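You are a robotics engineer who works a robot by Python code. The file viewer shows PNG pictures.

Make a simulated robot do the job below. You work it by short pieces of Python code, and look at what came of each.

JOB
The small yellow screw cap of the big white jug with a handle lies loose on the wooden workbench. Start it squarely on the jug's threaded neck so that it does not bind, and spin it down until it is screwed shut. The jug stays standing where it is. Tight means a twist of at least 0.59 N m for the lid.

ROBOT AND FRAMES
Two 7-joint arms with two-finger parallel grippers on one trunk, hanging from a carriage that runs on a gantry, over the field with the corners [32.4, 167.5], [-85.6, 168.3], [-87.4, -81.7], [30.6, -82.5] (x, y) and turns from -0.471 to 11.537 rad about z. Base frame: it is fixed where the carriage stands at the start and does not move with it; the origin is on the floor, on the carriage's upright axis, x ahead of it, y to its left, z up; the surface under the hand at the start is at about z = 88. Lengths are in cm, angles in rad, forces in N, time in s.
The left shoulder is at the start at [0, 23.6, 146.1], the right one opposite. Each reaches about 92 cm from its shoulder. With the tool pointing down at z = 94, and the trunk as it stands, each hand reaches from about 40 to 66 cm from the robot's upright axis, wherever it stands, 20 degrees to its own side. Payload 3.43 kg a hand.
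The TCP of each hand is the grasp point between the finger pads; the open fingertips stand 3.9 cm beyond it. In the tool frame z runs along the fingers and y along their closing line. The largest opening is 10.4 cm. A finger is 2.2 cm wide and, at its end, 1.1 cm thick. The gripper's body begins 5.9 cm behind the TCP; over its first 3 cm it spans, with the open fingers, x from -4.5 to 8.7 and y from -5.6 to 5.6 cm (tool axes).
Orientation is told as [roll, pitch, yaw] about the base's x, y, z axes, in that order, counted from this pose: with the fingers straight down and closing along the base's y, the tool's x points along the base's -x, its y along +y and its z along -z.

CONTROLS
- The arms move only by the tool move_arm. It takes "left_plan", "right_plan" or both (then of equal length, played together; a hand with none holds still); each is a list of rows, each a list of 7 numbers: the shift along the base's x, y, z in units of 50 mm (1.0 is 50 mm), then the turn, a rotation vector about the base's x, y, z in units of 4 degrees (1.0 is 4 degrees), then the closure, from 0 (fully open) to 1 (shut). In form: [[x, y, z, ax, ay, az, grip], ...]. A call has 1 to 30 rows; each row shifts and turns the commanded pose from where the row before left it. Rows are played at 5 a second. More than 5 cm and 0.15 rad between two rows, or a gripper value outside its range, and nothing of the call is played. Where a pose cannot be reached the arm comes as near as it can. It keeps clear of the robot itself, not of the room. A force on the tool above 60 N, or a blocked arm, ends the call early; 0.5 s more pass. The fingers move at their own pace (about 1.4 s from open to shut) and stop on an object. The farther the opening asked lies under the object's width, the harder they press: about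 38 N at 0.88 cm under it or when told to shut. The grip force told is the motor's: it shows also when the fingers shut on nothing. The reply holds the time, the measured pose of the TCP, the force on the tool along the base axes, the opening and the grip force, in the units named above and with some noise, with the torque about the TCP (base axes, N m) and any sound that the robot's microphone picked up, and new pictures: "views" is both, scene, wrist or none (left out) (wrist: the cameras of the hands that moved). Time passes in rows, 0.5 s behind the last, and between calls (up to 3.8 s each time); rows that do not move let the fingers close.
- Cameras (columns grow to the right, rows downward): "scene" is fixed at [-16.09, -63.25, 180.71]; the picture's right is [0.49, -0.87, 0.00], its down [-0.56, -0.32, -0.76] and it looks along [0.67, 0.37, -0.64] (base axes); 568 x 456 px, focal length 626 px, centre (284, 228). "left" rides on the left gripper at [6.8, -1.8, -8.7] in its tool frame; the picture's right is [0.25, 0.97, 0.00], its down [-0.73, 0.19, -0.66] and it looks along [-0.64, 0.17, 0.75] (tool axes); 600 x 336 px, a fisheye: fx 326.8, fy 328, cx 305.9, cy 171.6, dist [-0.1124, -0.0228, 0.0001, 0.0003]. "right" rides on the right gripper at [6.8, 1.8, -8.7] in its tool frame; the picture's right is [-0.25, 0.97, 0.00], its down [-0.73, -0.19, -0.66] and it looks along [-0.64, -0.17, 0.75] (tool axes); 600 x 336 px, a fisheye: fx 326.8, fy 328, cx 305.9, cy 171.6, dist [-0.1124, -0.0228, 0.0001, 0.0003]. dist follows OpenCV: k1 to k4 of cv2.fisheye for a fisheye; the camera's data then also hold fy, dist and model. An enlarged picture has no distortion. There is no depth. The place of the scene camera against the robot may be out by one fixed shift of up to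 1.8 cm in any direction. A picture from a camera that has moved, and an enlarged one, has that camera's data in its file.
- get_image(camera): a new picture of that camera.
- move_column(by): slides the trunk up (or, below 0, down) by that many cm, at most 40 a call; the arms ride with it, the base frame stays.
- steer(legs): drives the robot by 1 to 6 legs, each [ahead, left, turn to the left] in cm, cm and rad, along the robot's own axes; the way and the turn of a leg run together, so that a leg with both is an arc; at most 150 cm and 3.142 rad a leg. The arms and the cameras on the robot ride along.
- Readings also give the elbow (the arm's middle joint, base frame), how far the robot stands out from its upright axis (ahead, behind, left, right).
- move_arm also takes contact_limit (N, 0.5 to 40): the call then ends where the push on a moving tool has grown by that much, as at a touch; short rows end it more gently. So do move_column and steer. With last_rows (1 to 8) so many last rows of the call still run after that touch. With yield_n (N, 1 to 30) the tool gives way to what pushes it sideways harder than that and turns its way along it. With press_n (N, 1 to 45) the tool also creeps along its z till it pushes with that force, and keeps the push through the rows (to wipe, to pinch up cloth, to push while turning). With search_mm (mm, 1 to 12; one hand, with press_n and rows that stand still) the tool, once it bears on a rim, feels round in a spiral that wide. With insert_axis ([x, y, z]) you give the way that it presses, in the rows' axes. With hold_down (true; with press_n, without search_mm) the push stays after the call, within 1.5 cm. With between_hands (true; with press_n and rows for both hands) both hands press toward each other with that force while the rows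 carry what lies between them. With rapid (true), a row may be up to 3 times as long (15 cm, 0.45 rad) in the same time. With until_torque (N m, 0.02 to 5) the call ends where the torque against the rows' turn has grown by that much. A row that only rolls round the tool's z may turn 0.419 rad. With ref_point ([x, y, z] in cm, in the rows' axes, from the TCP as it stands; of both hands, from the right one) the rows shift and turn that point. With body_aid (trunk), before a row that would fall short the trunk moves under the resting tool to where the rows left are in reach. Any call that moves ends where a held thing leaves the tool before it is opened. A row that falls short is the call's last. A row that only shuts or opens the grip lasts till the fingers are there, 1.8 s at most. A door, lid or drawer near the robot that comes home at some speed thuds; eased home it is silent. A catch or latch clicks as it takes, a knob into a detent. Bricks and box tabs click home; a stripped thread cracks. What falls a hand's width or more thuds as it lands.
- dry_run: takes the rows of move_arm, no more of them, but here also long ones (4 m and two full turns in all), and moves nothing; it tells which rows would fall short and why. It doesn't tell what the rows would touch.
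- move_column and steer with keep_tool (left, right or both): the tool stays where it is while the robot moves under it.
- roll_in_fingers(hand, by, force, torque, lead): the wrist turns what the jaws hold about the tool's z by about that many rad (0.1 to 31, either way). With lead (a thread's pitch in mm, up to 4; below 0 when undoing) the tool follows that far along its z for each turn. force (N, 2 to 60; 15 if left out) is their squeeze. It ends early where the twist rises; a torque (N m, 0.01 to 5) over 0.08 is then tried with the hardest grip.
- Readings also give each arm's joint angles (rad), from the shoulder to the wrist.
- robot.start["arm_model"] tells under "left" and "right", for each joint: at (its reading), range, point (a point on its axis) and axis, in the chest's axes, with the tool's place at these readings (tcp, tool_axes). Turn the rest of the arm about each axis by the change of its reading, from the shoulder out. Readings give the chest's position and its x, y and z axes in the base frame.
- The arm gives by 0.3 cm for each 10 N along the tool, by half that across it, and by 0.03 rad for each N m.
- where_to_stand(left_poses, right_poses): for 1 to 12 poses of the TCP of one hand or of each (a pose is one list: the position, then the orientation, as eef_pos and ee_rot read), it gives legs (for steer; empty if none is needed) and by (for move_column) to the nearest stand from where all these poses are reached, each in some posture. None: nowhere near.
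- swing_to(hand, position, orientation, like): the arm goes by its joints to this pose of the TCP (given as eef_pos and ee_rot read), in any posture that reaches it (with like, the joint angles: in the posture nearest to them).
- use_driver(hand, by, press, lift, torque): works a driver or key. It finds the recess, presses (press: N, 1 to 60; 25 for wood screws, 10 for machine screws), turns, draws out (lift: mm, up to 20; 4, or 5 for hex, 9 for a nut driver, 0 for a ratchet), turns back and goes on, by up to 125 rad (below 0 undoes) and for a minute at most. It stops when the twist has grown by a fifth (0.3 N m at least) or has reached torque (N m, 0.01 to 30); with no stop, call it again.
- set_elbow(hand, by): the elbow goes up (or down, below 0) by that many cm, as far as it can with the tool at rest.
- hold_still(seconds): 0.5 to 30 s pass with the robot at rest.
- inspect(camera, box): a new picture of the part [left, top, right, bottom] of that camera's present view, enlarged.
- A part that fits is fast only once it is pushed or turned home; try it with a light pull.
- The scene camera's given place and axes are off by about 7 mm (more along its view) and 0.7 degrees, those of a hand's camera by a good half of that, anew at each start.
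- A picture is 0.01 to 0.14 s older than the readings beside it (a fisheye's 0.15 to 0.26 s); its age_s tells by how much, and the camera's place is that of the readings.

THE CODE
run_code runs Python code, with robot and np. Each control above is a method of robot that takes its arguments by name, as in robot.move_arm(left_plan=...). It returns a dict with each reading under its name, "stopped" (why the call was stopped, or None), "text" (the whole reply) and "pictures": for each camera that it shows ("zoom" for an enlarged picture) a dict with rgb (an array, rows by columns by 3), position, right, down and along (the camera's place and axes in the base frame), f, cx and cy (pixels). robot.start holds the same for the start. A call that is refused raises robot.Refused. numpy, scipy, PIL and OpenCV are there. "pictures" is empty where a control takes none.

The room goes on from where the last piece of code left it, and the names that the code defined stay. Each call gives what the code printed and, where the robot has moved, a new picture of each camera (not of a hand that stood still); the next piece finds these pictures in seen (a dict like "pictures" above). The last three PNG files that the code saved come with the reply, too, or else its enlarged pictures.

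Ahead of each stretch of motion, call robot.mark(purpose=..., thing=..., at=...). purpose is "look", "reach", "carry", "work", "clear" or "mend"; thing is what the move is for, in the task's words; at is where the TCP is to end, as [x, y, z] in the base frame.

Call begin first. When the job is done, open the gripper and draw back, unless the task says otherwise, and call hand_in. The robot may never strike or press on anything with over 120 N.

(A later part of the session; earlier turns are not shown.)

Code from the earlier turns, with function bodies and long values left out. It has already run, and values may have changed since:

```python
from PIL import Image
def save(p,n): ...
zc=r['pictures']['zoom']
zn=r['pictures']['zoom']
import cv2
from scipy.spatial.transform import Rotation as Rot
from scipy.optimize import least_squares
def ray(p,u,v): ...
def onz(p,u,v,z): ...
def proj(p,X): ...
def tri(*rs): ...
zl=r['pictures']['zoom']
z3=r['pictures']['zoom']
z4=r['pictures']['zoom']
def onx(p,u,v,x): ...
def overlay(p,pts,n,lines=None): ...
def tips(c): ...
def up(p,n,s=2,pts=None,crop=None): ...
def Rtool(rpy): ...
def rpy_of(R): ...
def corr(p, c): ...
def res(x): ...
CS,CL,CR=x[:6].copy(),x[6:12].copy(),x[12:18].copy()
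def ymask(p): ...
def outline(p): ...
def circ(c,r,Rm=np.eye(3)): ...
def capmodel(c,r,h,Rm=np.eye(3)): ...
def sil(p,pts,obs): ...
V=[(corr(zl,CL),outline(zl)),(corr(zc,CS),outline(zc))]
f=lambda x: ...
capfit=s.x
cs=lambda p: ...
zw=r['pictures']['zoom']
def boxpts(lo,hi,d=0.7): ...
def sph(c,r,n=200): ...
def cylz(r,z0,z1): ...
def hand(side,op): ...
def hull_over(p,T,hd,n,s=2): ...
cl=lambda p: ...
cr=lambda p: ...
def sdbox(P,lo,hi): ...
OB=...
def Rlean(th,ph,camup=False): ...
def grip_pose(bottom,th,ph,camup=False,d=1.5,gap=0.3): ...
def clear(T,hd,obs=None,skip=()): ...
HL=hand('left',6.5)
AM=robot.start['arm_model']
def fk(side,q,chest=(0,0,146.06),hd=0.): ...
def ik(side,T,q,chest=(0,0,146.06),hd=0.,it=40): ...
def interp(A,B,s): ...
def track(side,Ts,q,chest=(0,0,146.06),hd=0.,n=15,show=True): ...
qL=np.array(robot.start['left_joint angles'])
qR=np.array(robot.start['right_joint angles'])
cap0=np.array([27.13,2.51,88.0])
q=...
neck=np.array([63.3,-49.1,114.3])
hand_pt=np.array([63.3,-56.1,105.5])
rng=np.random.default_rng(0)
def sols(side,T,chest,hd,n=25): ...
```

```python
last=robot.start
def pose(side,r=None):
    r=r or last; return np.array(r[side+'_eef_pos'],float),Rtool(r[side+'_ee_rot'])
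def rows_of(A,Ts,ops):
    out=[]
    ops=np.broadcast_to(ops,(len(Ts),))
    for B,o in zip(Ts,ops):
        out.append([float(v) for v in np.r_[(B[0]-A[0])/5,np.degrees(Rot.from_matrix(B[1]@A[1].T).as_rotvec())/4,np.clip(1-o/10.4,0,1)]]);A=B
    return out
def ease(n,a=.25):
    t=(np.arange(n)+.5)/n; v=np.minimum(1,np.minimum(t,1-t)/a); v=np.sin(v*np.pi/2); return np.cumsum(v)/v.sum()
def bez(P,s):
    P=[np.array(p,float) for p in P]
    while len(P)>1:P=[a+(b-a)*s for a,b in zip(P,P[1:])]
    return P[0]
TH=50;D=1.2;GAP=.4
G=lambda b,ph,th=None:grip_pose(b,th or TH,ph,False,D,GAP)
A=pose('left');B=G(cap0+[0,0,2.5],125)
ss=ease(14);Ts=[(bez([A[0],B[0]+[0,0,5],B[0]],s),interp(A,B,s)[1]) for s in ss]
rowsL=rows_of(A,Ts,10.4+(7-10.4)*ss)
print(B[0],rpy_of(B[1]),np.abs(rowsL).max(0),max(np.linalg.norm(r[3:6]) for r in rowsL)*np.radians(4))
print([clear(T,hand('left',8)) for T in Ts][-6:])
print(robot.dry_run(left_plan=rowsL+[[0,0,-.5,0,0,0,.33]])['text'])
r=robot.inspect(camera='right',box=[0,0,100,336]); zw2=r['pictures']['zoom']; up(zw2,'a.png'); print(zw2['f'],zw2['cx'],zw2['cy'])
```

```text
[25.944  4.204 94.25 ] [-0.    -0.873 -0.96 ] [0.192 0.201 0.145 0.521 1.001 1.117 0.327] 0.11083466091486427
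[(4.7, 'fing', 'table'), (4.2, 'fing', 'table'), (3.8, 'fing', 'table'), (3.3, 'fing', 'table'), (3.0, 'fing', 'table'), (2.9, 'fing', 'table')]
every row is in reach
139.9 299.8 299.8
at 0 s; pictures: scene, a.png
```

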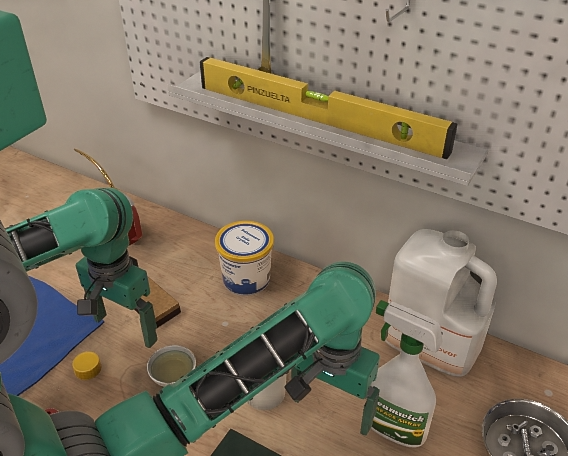

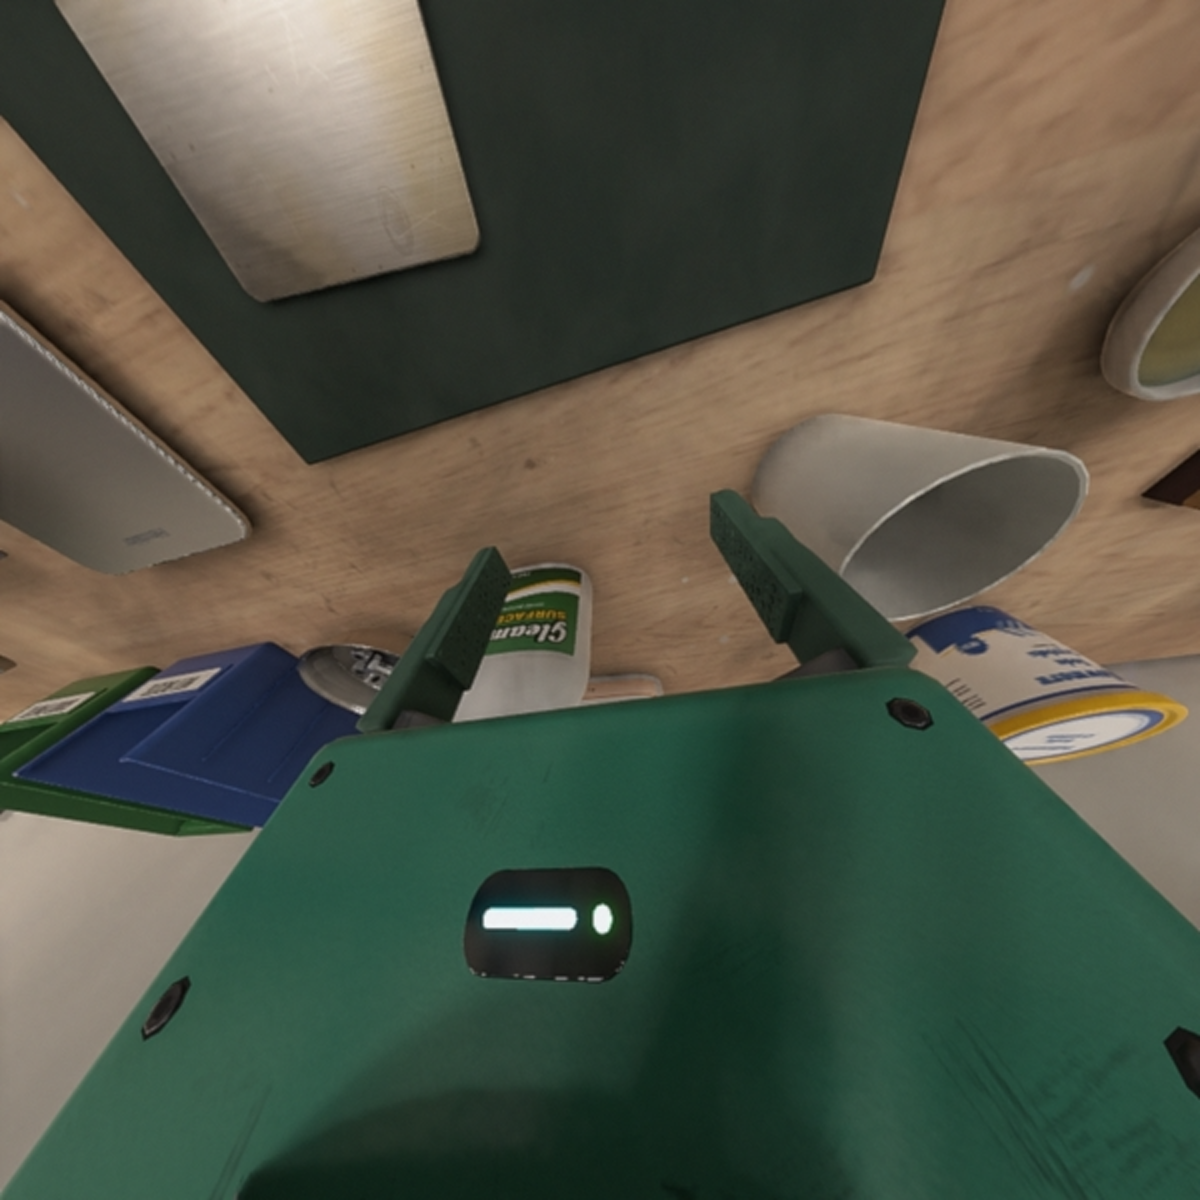

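```python
def ony(p,u,v,y):
    o,d=ray(p,u,v); return o+d*(y-o[1])/d[1]
c=onz(cr(zw2),272/2,643/2,88);c2=onz(cr(zw2),182/2,658/2,88);print('bin',c,c2,ony(cr(zw2),123/2,760/2,c[1]),ony(cr(zw2),275/2,797/2,c[1]),ony(cr(zw2),15/2,776/2,c2[1]),ony(cr(zw2),258/2,826/2,c2[1]))
robot.mark(purpose='reach',thing='small yellow screw cap',at=[float(v) for v in G(cap0,125)[0]])
last=robot.move_arm(left_plan=rowsL,views='both');print(last['text']);cmdL=B
```

```text
bin [ 43.366 -82.064  88.   ] [ 42.714 -95.2    88.   ] [ 42.633 -82.064 100.409] [ 54.322 -82.064 100.103] [ 42.524 -95.2   100.523] [ 62.641 -95.2   100.52 ]
t: 3.2
left_eef_pos: [25.87, 4.22, 94.39]
left_ee_rot: [-0.003, -0.874, -0.961]
left_contact_force: [0.5, 0.2, 0.4]
left_ft_torque: [-0.03, -0.01, 0.02]
left_grip_width: 7.09
left_grip_force: 0.0
left_joint angles: [-0.344, -0.805, 0.159, 2.007, 0.951, -0.85, -0.792]
left_elbow: [-17.14, 29.63, 119.73]
right_eef_pos: [35.93, -41.6, 99.91]
right_ee_rot: [-0.001, -0.001, 0.0]
right_contact_force: [0.0, -0.2, -0.6]
right_ft_torque: [-0.02, -0.02, 0.02]
right_grip_width: 10.43
right_grip_force: 0.1
right_joint angles: [0.464, -0.267, 0.476, 1.62, 2.295, 2.311, 1.829]
right_elbow: [2.65, -24.69, 115.4]
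left joints allow a turn about the tool's z of: [2.094, -3.84]
trunk travel left (down, up): [-47.4, 16.6]
robot x, y, heading: [-0.15, -0.04, -0.002]
stands out: [41.6, 24.6, 36.2, 48.2]
chest position: [0.02, -0.03, 146.06]
chest axes: [[1.0, 0.0, 0.0], [0.0, 1.0, 0.0], [0.0, 0.0, 1.0]]
at 3 s; pictures: scene, left
```

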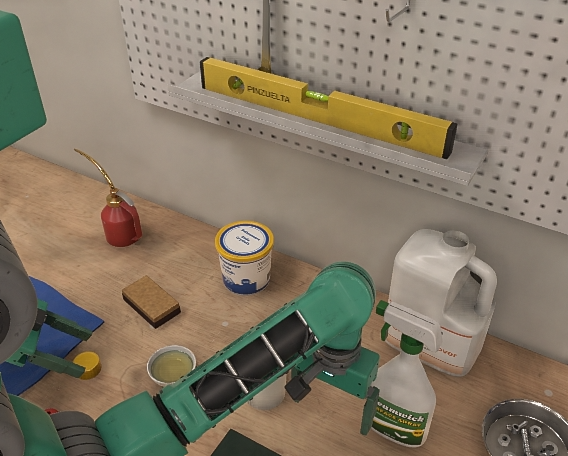

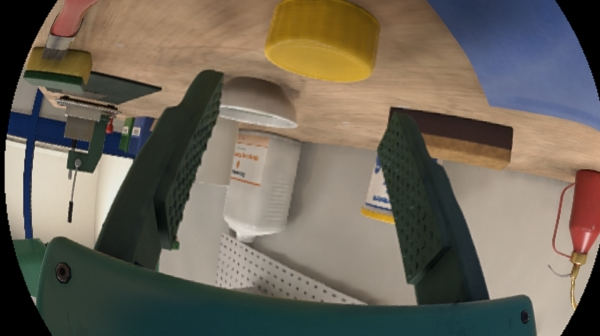

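```python
def zoom(cam,box):
    global last
    r=robot.inspect(camera=cam,box=box); return r['pictures']['zoom']
zc2=zoom('left',[250,0,400,100]); zj2=zoom('left',[200,215,290,310]); zv=zoom('left',[25,60,170,230])
V2=V+[(cl(zc2),outline(zc2))]
f=lambda x:np.concatenate([sil(p,capmodel(x[:3],x[3],x[4]),o)*np.linalg.norm(p['position']-cap0)/p['f']*50 for p,o in V2])
s=least_squares(f,capfit,loss='soft_l1');print(s.x,np.abs(s.fun).mean())
up(cl(zc2),'a.png',1,capmodel(capfit[:3],*capfit[3:]));up(cl(zj2),'b.png',2,np.r_[circ(neck,2.1)[::6],[[59.8,-49.7,127.3],[69.8,-49.7,127.3]]]);up(zv,'c.png',2)
```

```text
[27.122  2.528 87.938  2.359  2.227] 1.6673436184648542
at 3 s; pictures: a.png, b.png, c.png
```

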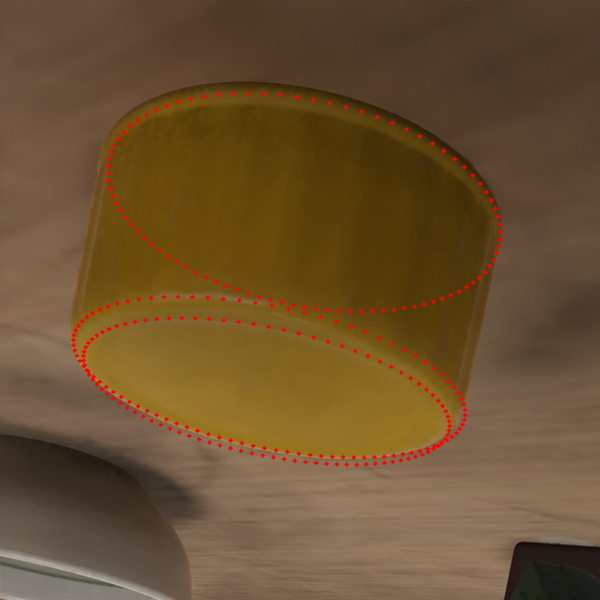

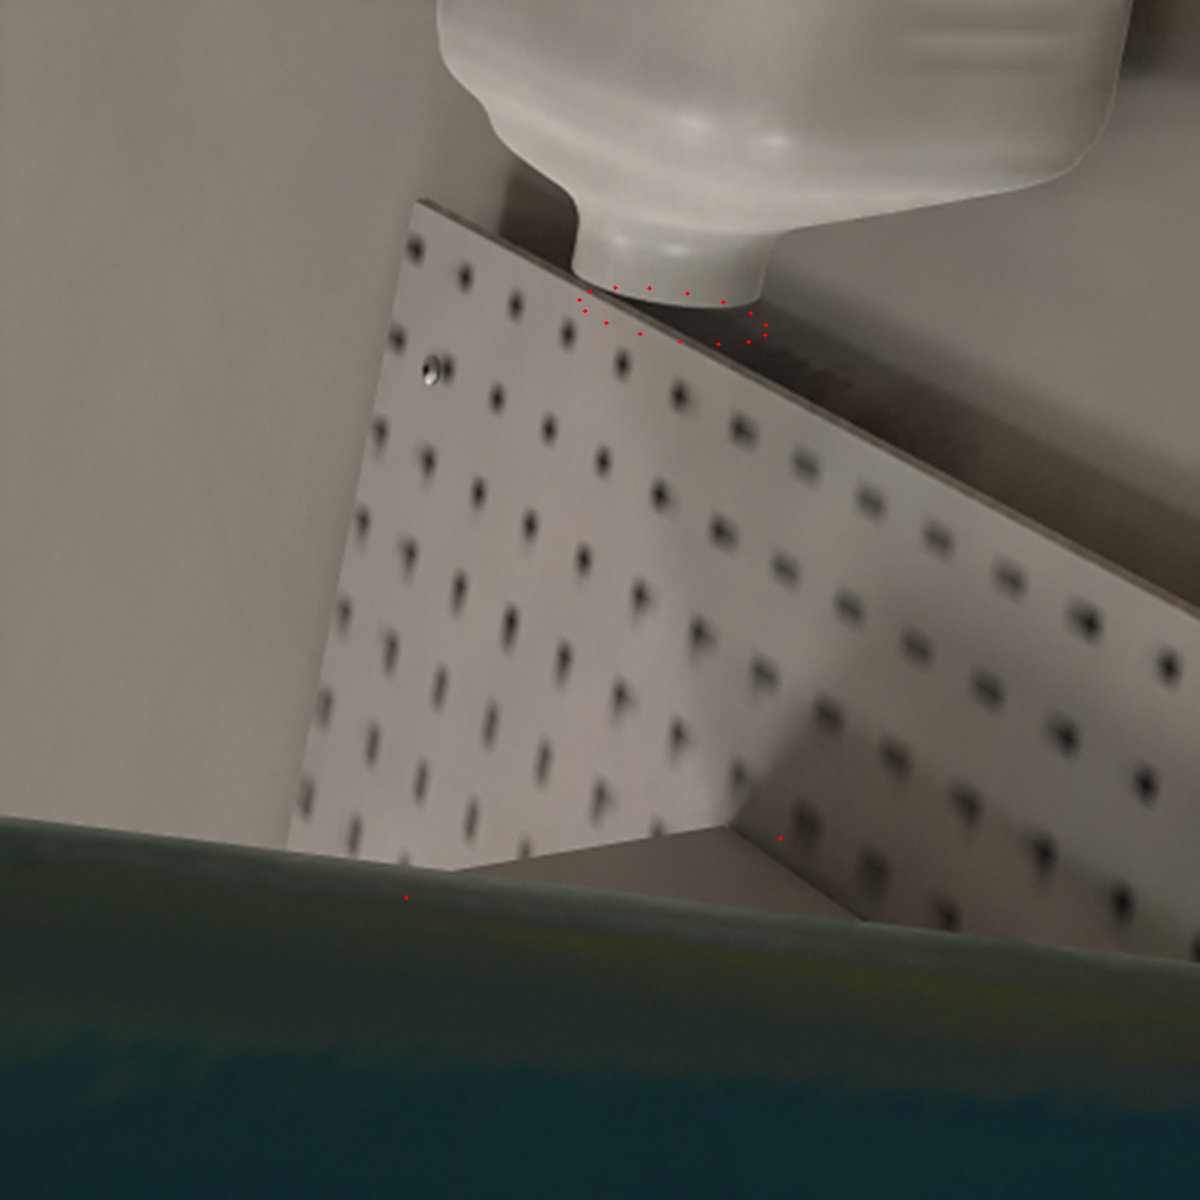

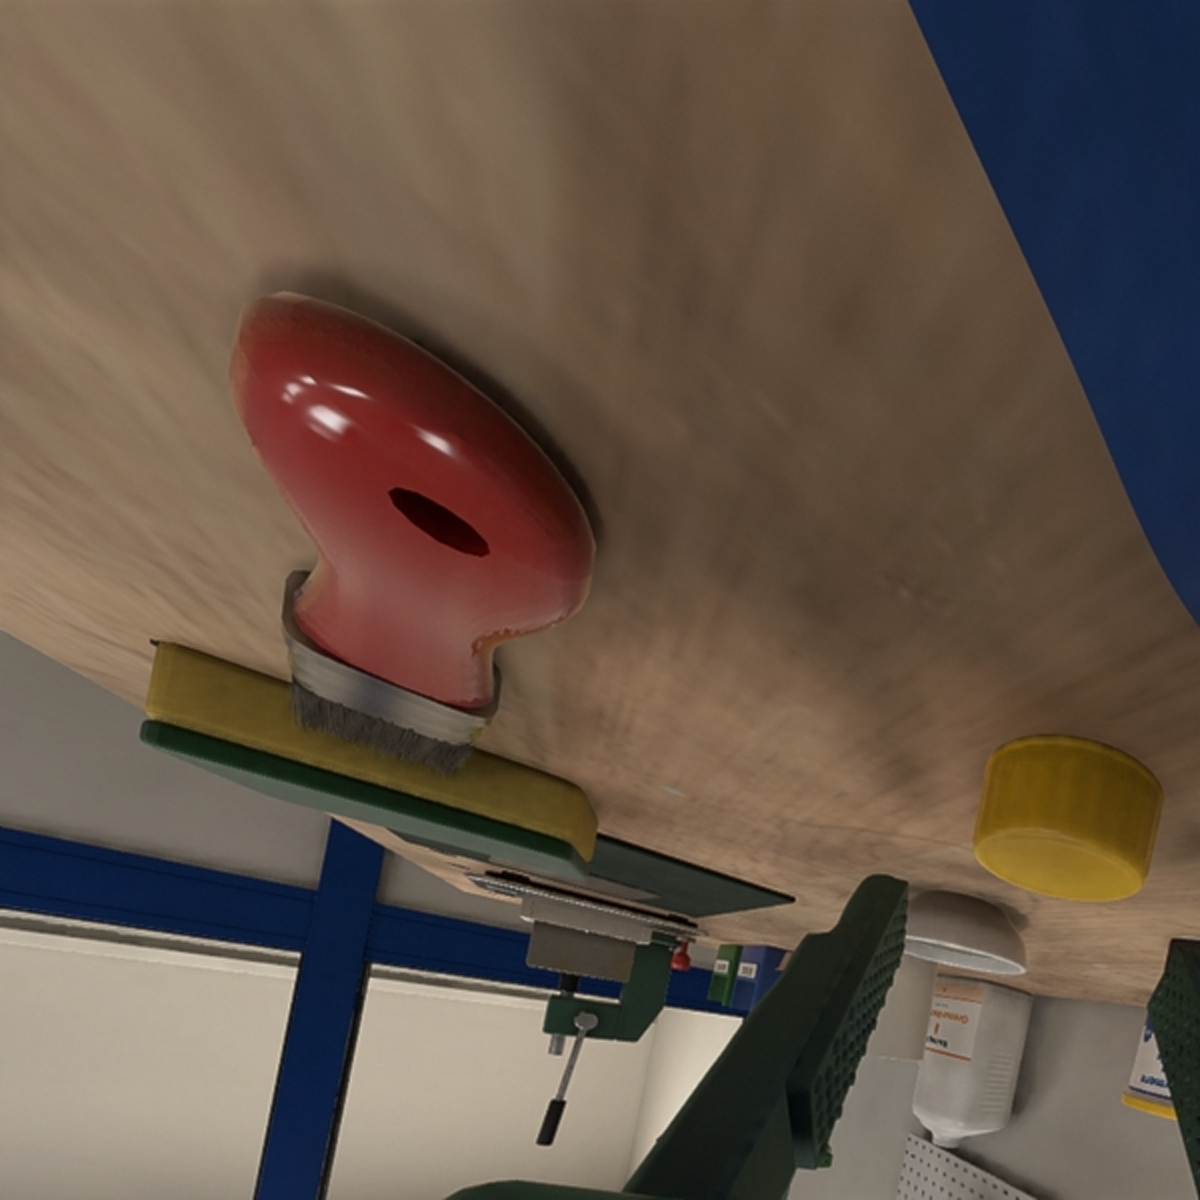

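```python
print('shelf',tri(ray(cl(zj2),724/2,825/2),ray(cs(z4),354,168)))
print('neck',tri(ray(cl(zj2),667/2,280/2),ray(cs(zn),289,165)))
print('neck pts on shelf edge', onz(cl(zj2),455/2,870/2,127.3),onz(cl(zj2),724/2,825/2,127.3))
u,v=proj(seen['left'],onx(zv,600/2,1000/2,25))[0];print(u,v)
zv2=zoom('left',[u-22,u*0+v-50,u+32,v+50]);up(zv2,'a.png',2)
print(ray(cl(zv),545/2,1140/2),ray(cl(zv),670/2,940/2),ray(cl(zv),525/2,900/2))
```

```text
shelf (array([ 68.827, -50.189, 127.475]), [np.float64(0.44414931669094065), np.float64(0.4441493166909402)])
neck (array([ 63.4  , -49.303, 113.876]), [np.float64(0.35469268807386667), np.float64(0.3546926880738723)])
neck pts on shelf edge [ 61.503 -50.553 127.3  ] [ 68.891 -50.732 127.3  ]
82.03827534065883 151.8500978108525
(array([18.199, 12.063, 94.626]), array([ 0.012, -0.959,  0.282])) (array([18.199, 12.063, 94.626]), array([ 0.11 , -0.993, -0.038])) (array([18.199, 12.063, 94.626]), array([-0.054, -0.997, -0.047]))
at 3 s; pictures: a.png
```

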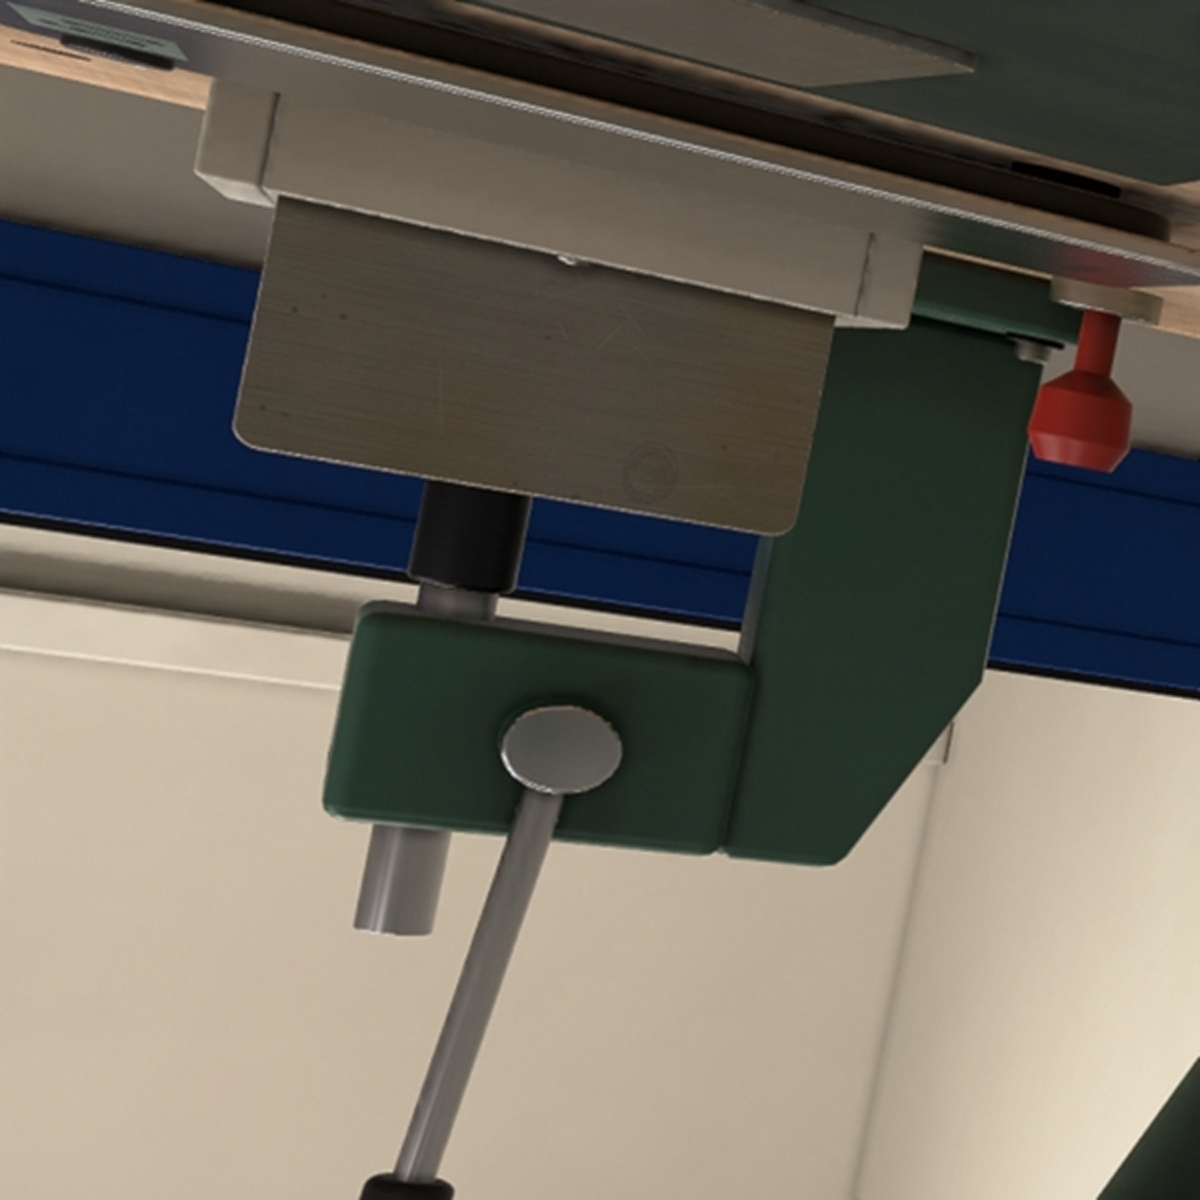

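```python
def brief(r,sides=('left','right')):
    print('t',r['t'],'stopped',r['stopped'])
    for s in sides: print(s,*[np.array(r[s+k]) for k in('_eef_pos','_ee_rot','_contact_force','_ft_torque','_grip_width','_grip_force','_joint angles','_elbow')])
    known=('t:','left_','right_','trunk travel','robot x','stands out','chest axes','left joints allow','right joints allow')
    print([l for l in r['text'].split('\n') if not l.startswith(known)])
A=cmdL;B=(A[0]+[0.03,0,-2.6],A[1])
ss=ease(4,.4);rows=rows_of(A,[interp(A,B,s) for s in ss]+[B,B,B],[7,6.8,6.4,6.2,6.2,0,0])
last=robot.move_arm(left_plan=rows,views='both');brief(last,['left']);cmdL=B
Tg=pose('left')
zg=zoom('left',[220,20,420,190]);up(cl(zg),'a.png',1.5,capmodel([27.12,2.53,87.95],2.35,2.22)[::3])
zs=zoom('scene',[30,320,130,400]);up(zs,'b.png',1.5)
```

```text
t 5.9 stopped None
left [26.07  4.06 91.62] [-0.004 -0.873 -0.96 ] [ 0.2  0.3 -0.2] [-0.03 -0.02 -0.02] 4.76 36.0 [-0.346 -0.756  0.129  1.927  0.984 -0.799 -0.867] [-16.65  29.44 118.81]
['chest position: [0.02, -0.03, 146.06]']
at 6 s; pictures: scene, left, a.png, b.png
```

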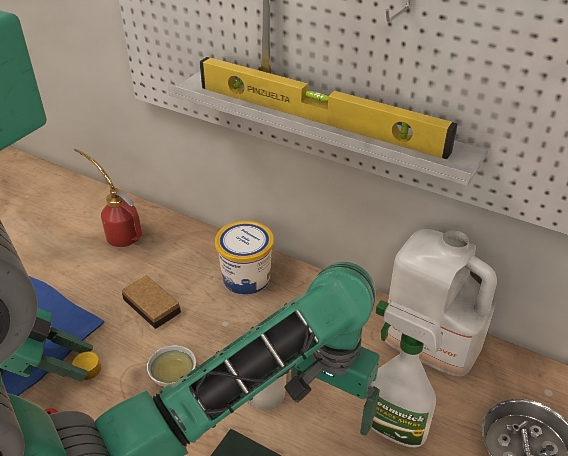

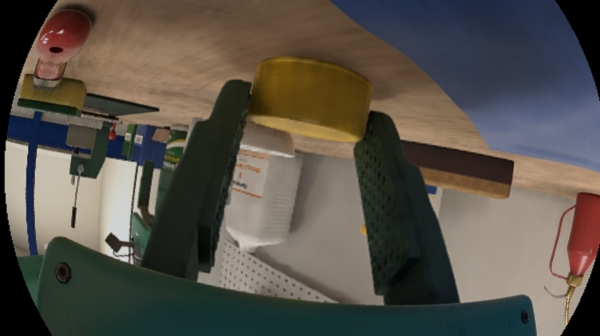

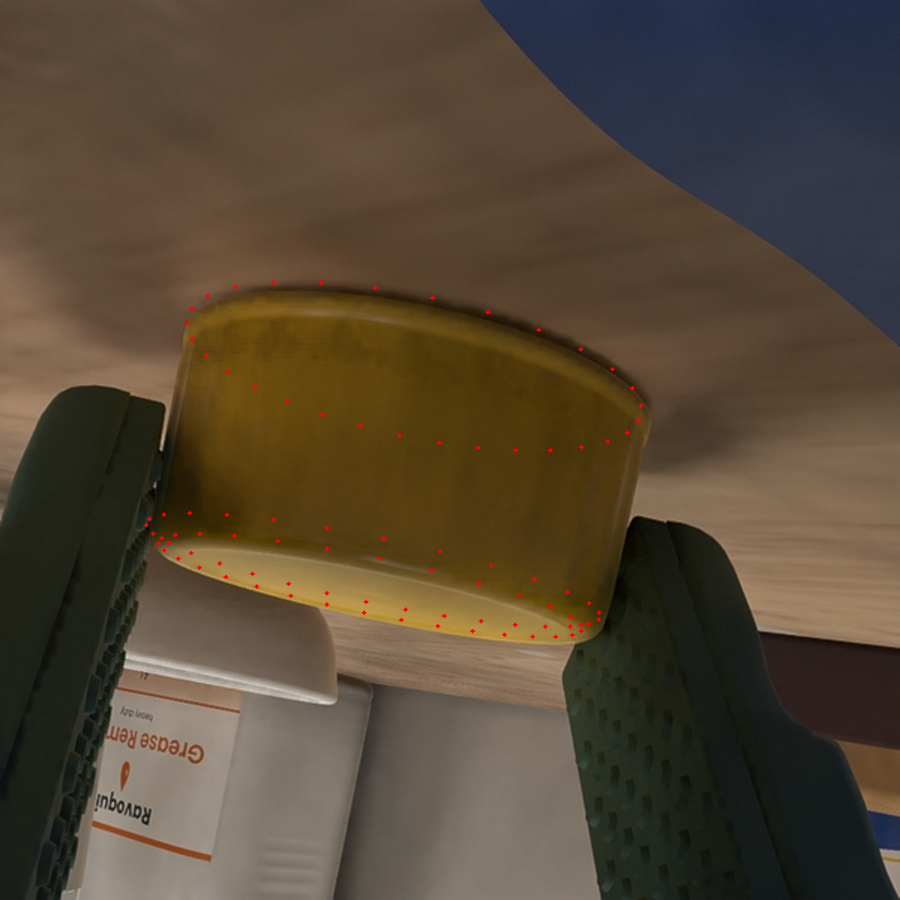

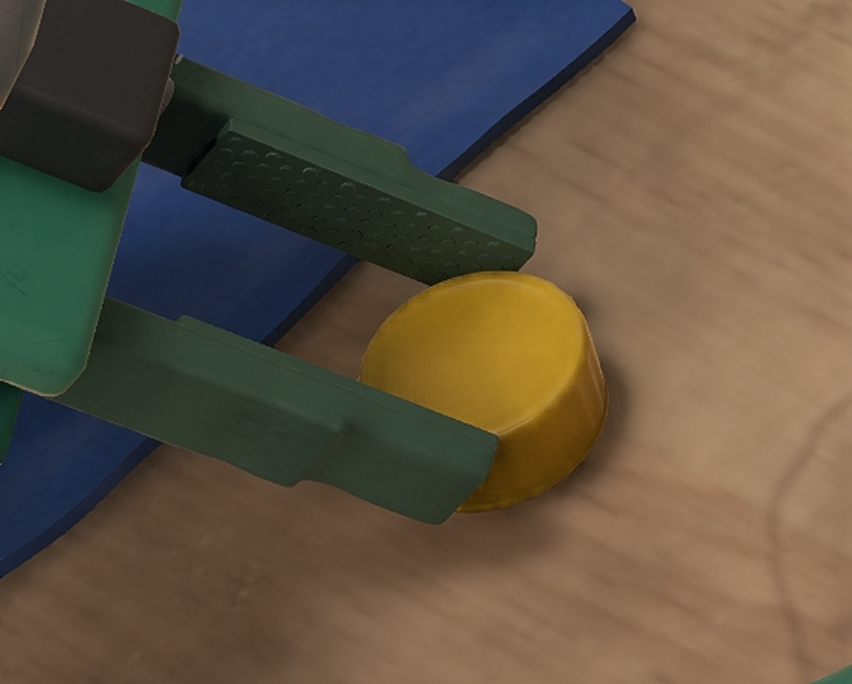

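```python
from scipy.ndimage import map_coordinates,gaussian_filter
def yellowness(p):
    a=gaussian_filter(p['rgb'].astype(float),(0.8,0.8,0))
    return a
def edges(p,pts,w=14,n=80):
    # sub-pixel outline near the model's outline: strongest drop of (G-B) going outward
    P=proj(p,pts);h=cv2.convexHull(P.astype(np.float32))[:,0].astype(float);h=np.r_[h,h[:1]]
    L=np.r_[0,np.cumsum(np.linalg.norm(np.diff(h,axis=0),axis=1))];s=np.linspace(0,L[-1],n,endpoint=False)
    Q=np.stack([np.interp(s,L,h[:,0]),np.interp(s,L,h[:,1])],1);t=np.roll(Q,-1,0)-np.roll(Q,1,0)
    N=np.stack([t[:,1],-t[:,0]],1);N/=np.linalg.norm(N,axis=1)[:,None];N*=np.sign(((Q-Q.mean(0))*N).sum(1))[:,None]
    a=yellowness(p);Y=a[...,1]-1.0*a[...,2];out=[];d=np.arange(-w,w+.01,.25)
    for q,nn in zip(Q,N):
        X=q+d[:,None]*nn;v=map_coordinates(Y,[X[:,1]-.5,X[:,0]-.5],order=1);g=gaussian_filter(np.gradient(v),2)
        out.append(X[np.argmin(g)])
    return np.array(out)
def capm(c,sh,tilt=(0,0)):
    r0,r1,h,b=sh;Rm=Rot.from_rotvec([tilt[0],tilt[1],0]).as_matrix();c=np.array(c,float);n=Rm[:,2]
    prof=[(r0-.04,0),(r0,.06)]+[(r1-b+b*np.cos(t),h-b+b*np.sin(t)) for t in np.linspace(0,np.pi/2,4)]
    return np.concatenate([circ(c+n*z,r,Rm) for r,z in prof])
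def show(p,E,pts,n,s=1.5):
    im=cv2.resize(np.clip(p['rgb']*1.5,0,255).astype(np.uint8),None,fx=s,fy=s,interpolation=cv2.INTER_CUBIC)
    cv2.polylines(im,[cv2.convexHull((proj(p,pts)*s*16).astype(np.int32))],True,(255,0,0),1,cv2.LINE_AA,4)
    for u,v in E: cv2.circle(im,(int(u*s*16),int(v*s*16)),24,(0,255,255),-1,cv2.LINE_AA,4)
    Image.fromarray(im).save(n)
sh0=[2.37,2.3,2.22,.2];c0=[27.12,2.53,87.95]
PV=[cl(zl),cs(zc),cl(zc2)];EV=[edges(p,capm(c0,sh0),10) for p in PV]
wt=lambda p,c:np.linalg.norm(p['position']-c)/p['f']*60
f=lambda x:np.concatenate([sil(p,capm(x[4+3*i:7+3*i],x[:4]),e)*wt(p,cap0) for i,(p,e) in enumerate(zip(PV,EV))]+[(x[4:]-np.tile(c0,3))/.03])
s=least_squares(f,np.r_[sh0,c0,c0,c0],loss='cauchy');print(s.x,np.median(np.abs(s.fun)));SH=s.x[:4]
show(PV[2],EV[2],capm(s.x[10:13],SH),'a.png')
for p,e in zip(PV,EV):
    s=least_squares(lambda x:sil(p,capm(x[:3],SH,x[3:]),e),np.r_[c0,0,0],loss='cauchy');print('before',s.x[:3],np.degrees(s.x[3:]),np.median(np.abs(s.fun)))
for p,n in ((cl(zg),'b.png'),(cs(zs),'c.png')):
    e=edges(p,capm(c0,SH),14)
    s=least_squares(lambda x:sil(p,capm(x[:3],SH,x[3:]),e),np.r_[c0,0,0],loss='cauchy');print('now',s.x[:3],np.degrees(s.x[3:]),np.median(np.abs(s.fun)))
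    show(p,e,capm(s.x[:3],SH,s.x[3:]),n)
```

```text
[ 2.387  2.332  2.145  0.171 27.132  2.546 88.077 27.209  2.557 87.965
 26.996  2.58  88.065] 0.29033919620054555
before [27.129  2.546 88.07 ] [-0.231  0.196] 0.18747563567708211
before [27.248  2.616 87.89 ] [ 0.21  -0.187] 0.1182261249261861
before [26.992  2.587 88.068] [ 0.12  -0.055] 0.3989420601533399
now [27.079  2.673 88.099] [-0.154 -0.505] 0.4839282448711657
now [27.334  2.807 87.649] [ 0.847 -0.593] 0.18516685515629622
at 6 s; pictures: a.png, b.png, c.png
```

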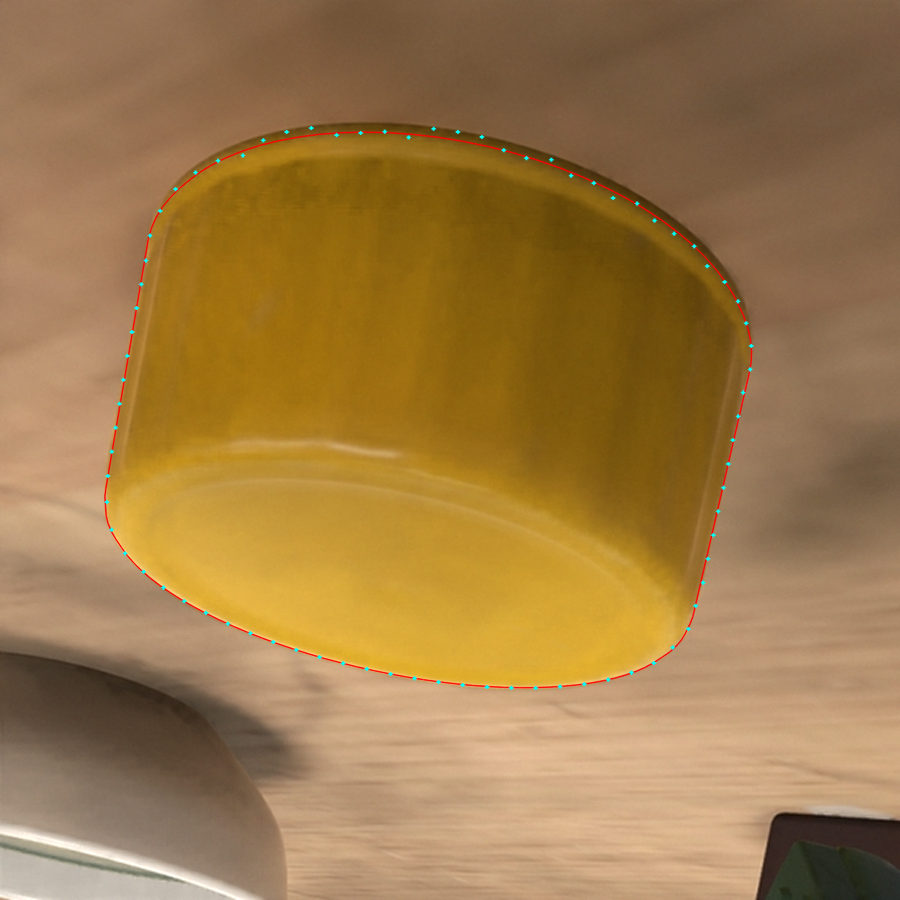

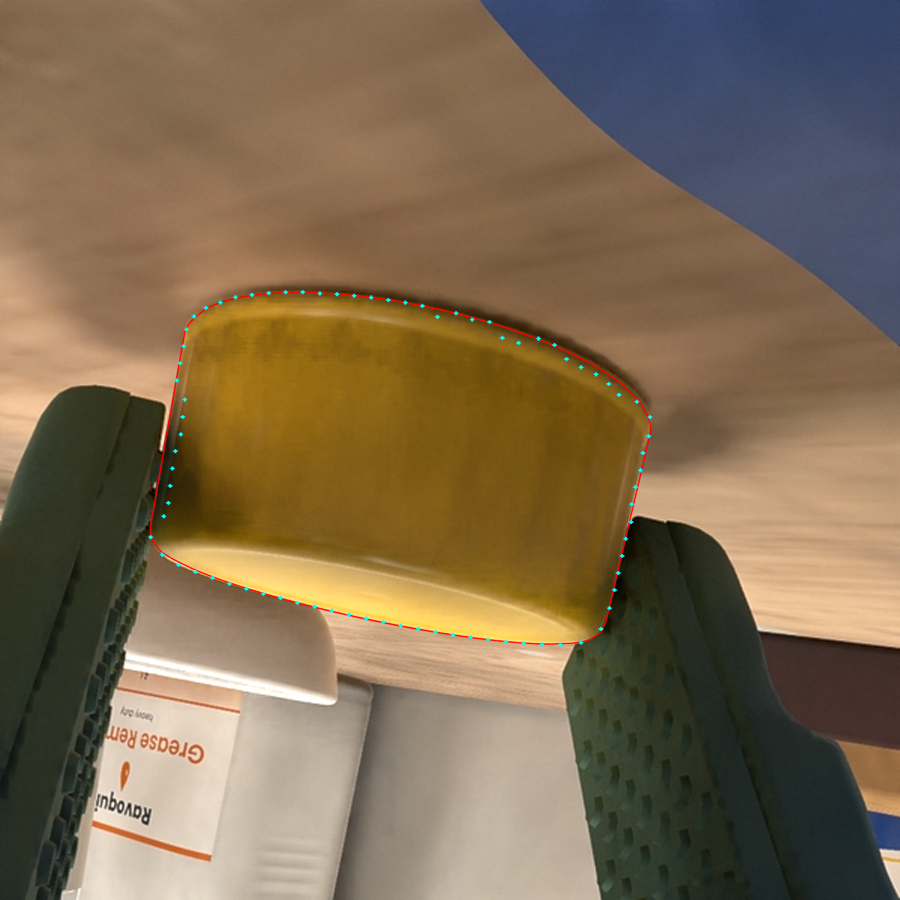

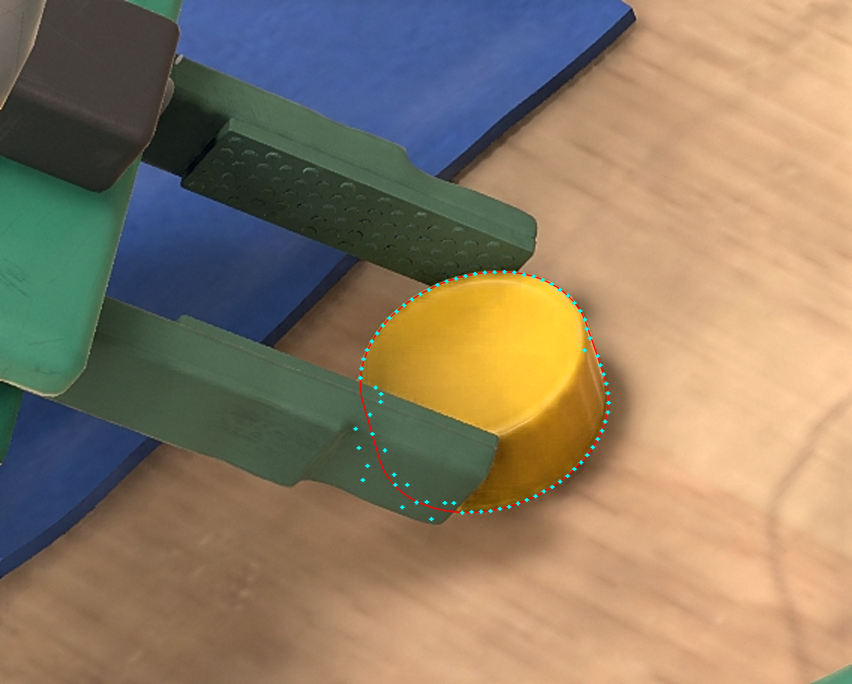

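```python
capT=Tg[1].T@(np.array([27.15,2.63,88.0])-Tg[0]);print('cap bottom in tool',capT, 'nominal',G(cap0,125)[1].T@(cap0-G(cap0,125)[0]))
A=cmdL;B=G([38,4,121],130);ss=ease(14,.35)
TsL=[(bez([A[0],A[0]+[0,0,20],B[0]],s),interp(A,B,s)[1]) for s in ss]
AR=pose('right');BR=(np.array([24,-38,113.]),AR[1])
TsR=[(bez([AR[0],AR[0]+[-6,2,4],BR[0]],s),BR[1]) for s in ss]
rl=rows_of(A,TsL,0);rr=rows_of(AR,TsR,10.4+(7-10.4)*ss)
d=robot.dry_run(left_plan=rl,right_plan=rr);print(d['text'])
if 'every row is in reach' in d['text']:
    robot.mark(purpose='carry',thing='small yellow screw cap',at=[float(v) for v in B[0]])
    last=robot.move_arm(left_plan=rl,right_plan=rr,views='both');brief(last);cmdL=B;cmdR=BR
```

```text
cap bottom in tool [1.623 0.079 3.698] nominal [1.543 0.    3.995]
every row is in reach
t 9.1 stopped None
left [ 36.63   5.58 124.93] [-0.002 -0.877 -0.873] [ 0.2 -0.1  0.6] [-0.01 -0.04  0.02] 4.76 36.6 [-0.206 -0.634  0.696  2.199  1.075 -1.833  0.08 ] [ -5.02  24.6  117.15]
right [ 24.01 -37.98 113.12] [-0.003 -0.001  0.   ] [ 0.  -0.3  0.8] [ 0.05  0.   -0.02] 7.04 0.1 [ 0.539 -0.859  0.951  1.972  1.826  2.88   1.29 ] [ -6.21 -20.12 119.74]
['chest position: [-0.03, -0.04, 146.26]']
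at 9 s; pictures: scene, right, left
```

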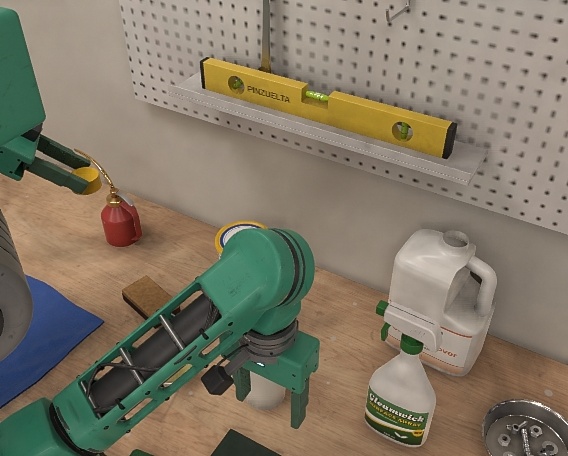

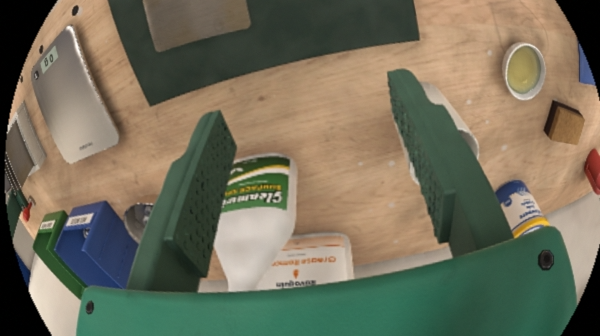

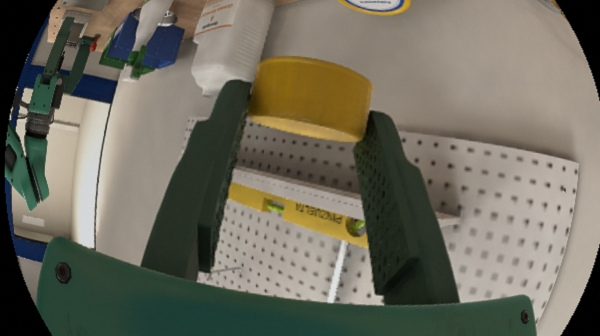

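```python
L1=seen['left'];R1=seen['right'];S2=seen['scene']
zp=zoom('left',[60,20,130,100]);up(zp,'a.png',2)
zj3=zoom('left',[170,30,270,130]);up(cl(zj3),'b.png',2,circ([63.4,-49.3,113.9],2.1)[::6])
print('red knob',tri(ray(cl(zv2),1080/2,420/2),ray(cl(L1),94,46),ray(cr(R1),26,213)))
```

```text
red knob (array([  36.35 , -117.339,   93.364]), [np.float64(1.308157744097465), np.float64(1.1281616932638379), np.float64(0.20034833165112126)])
at 9 s; pictures: a.png, b.png
```

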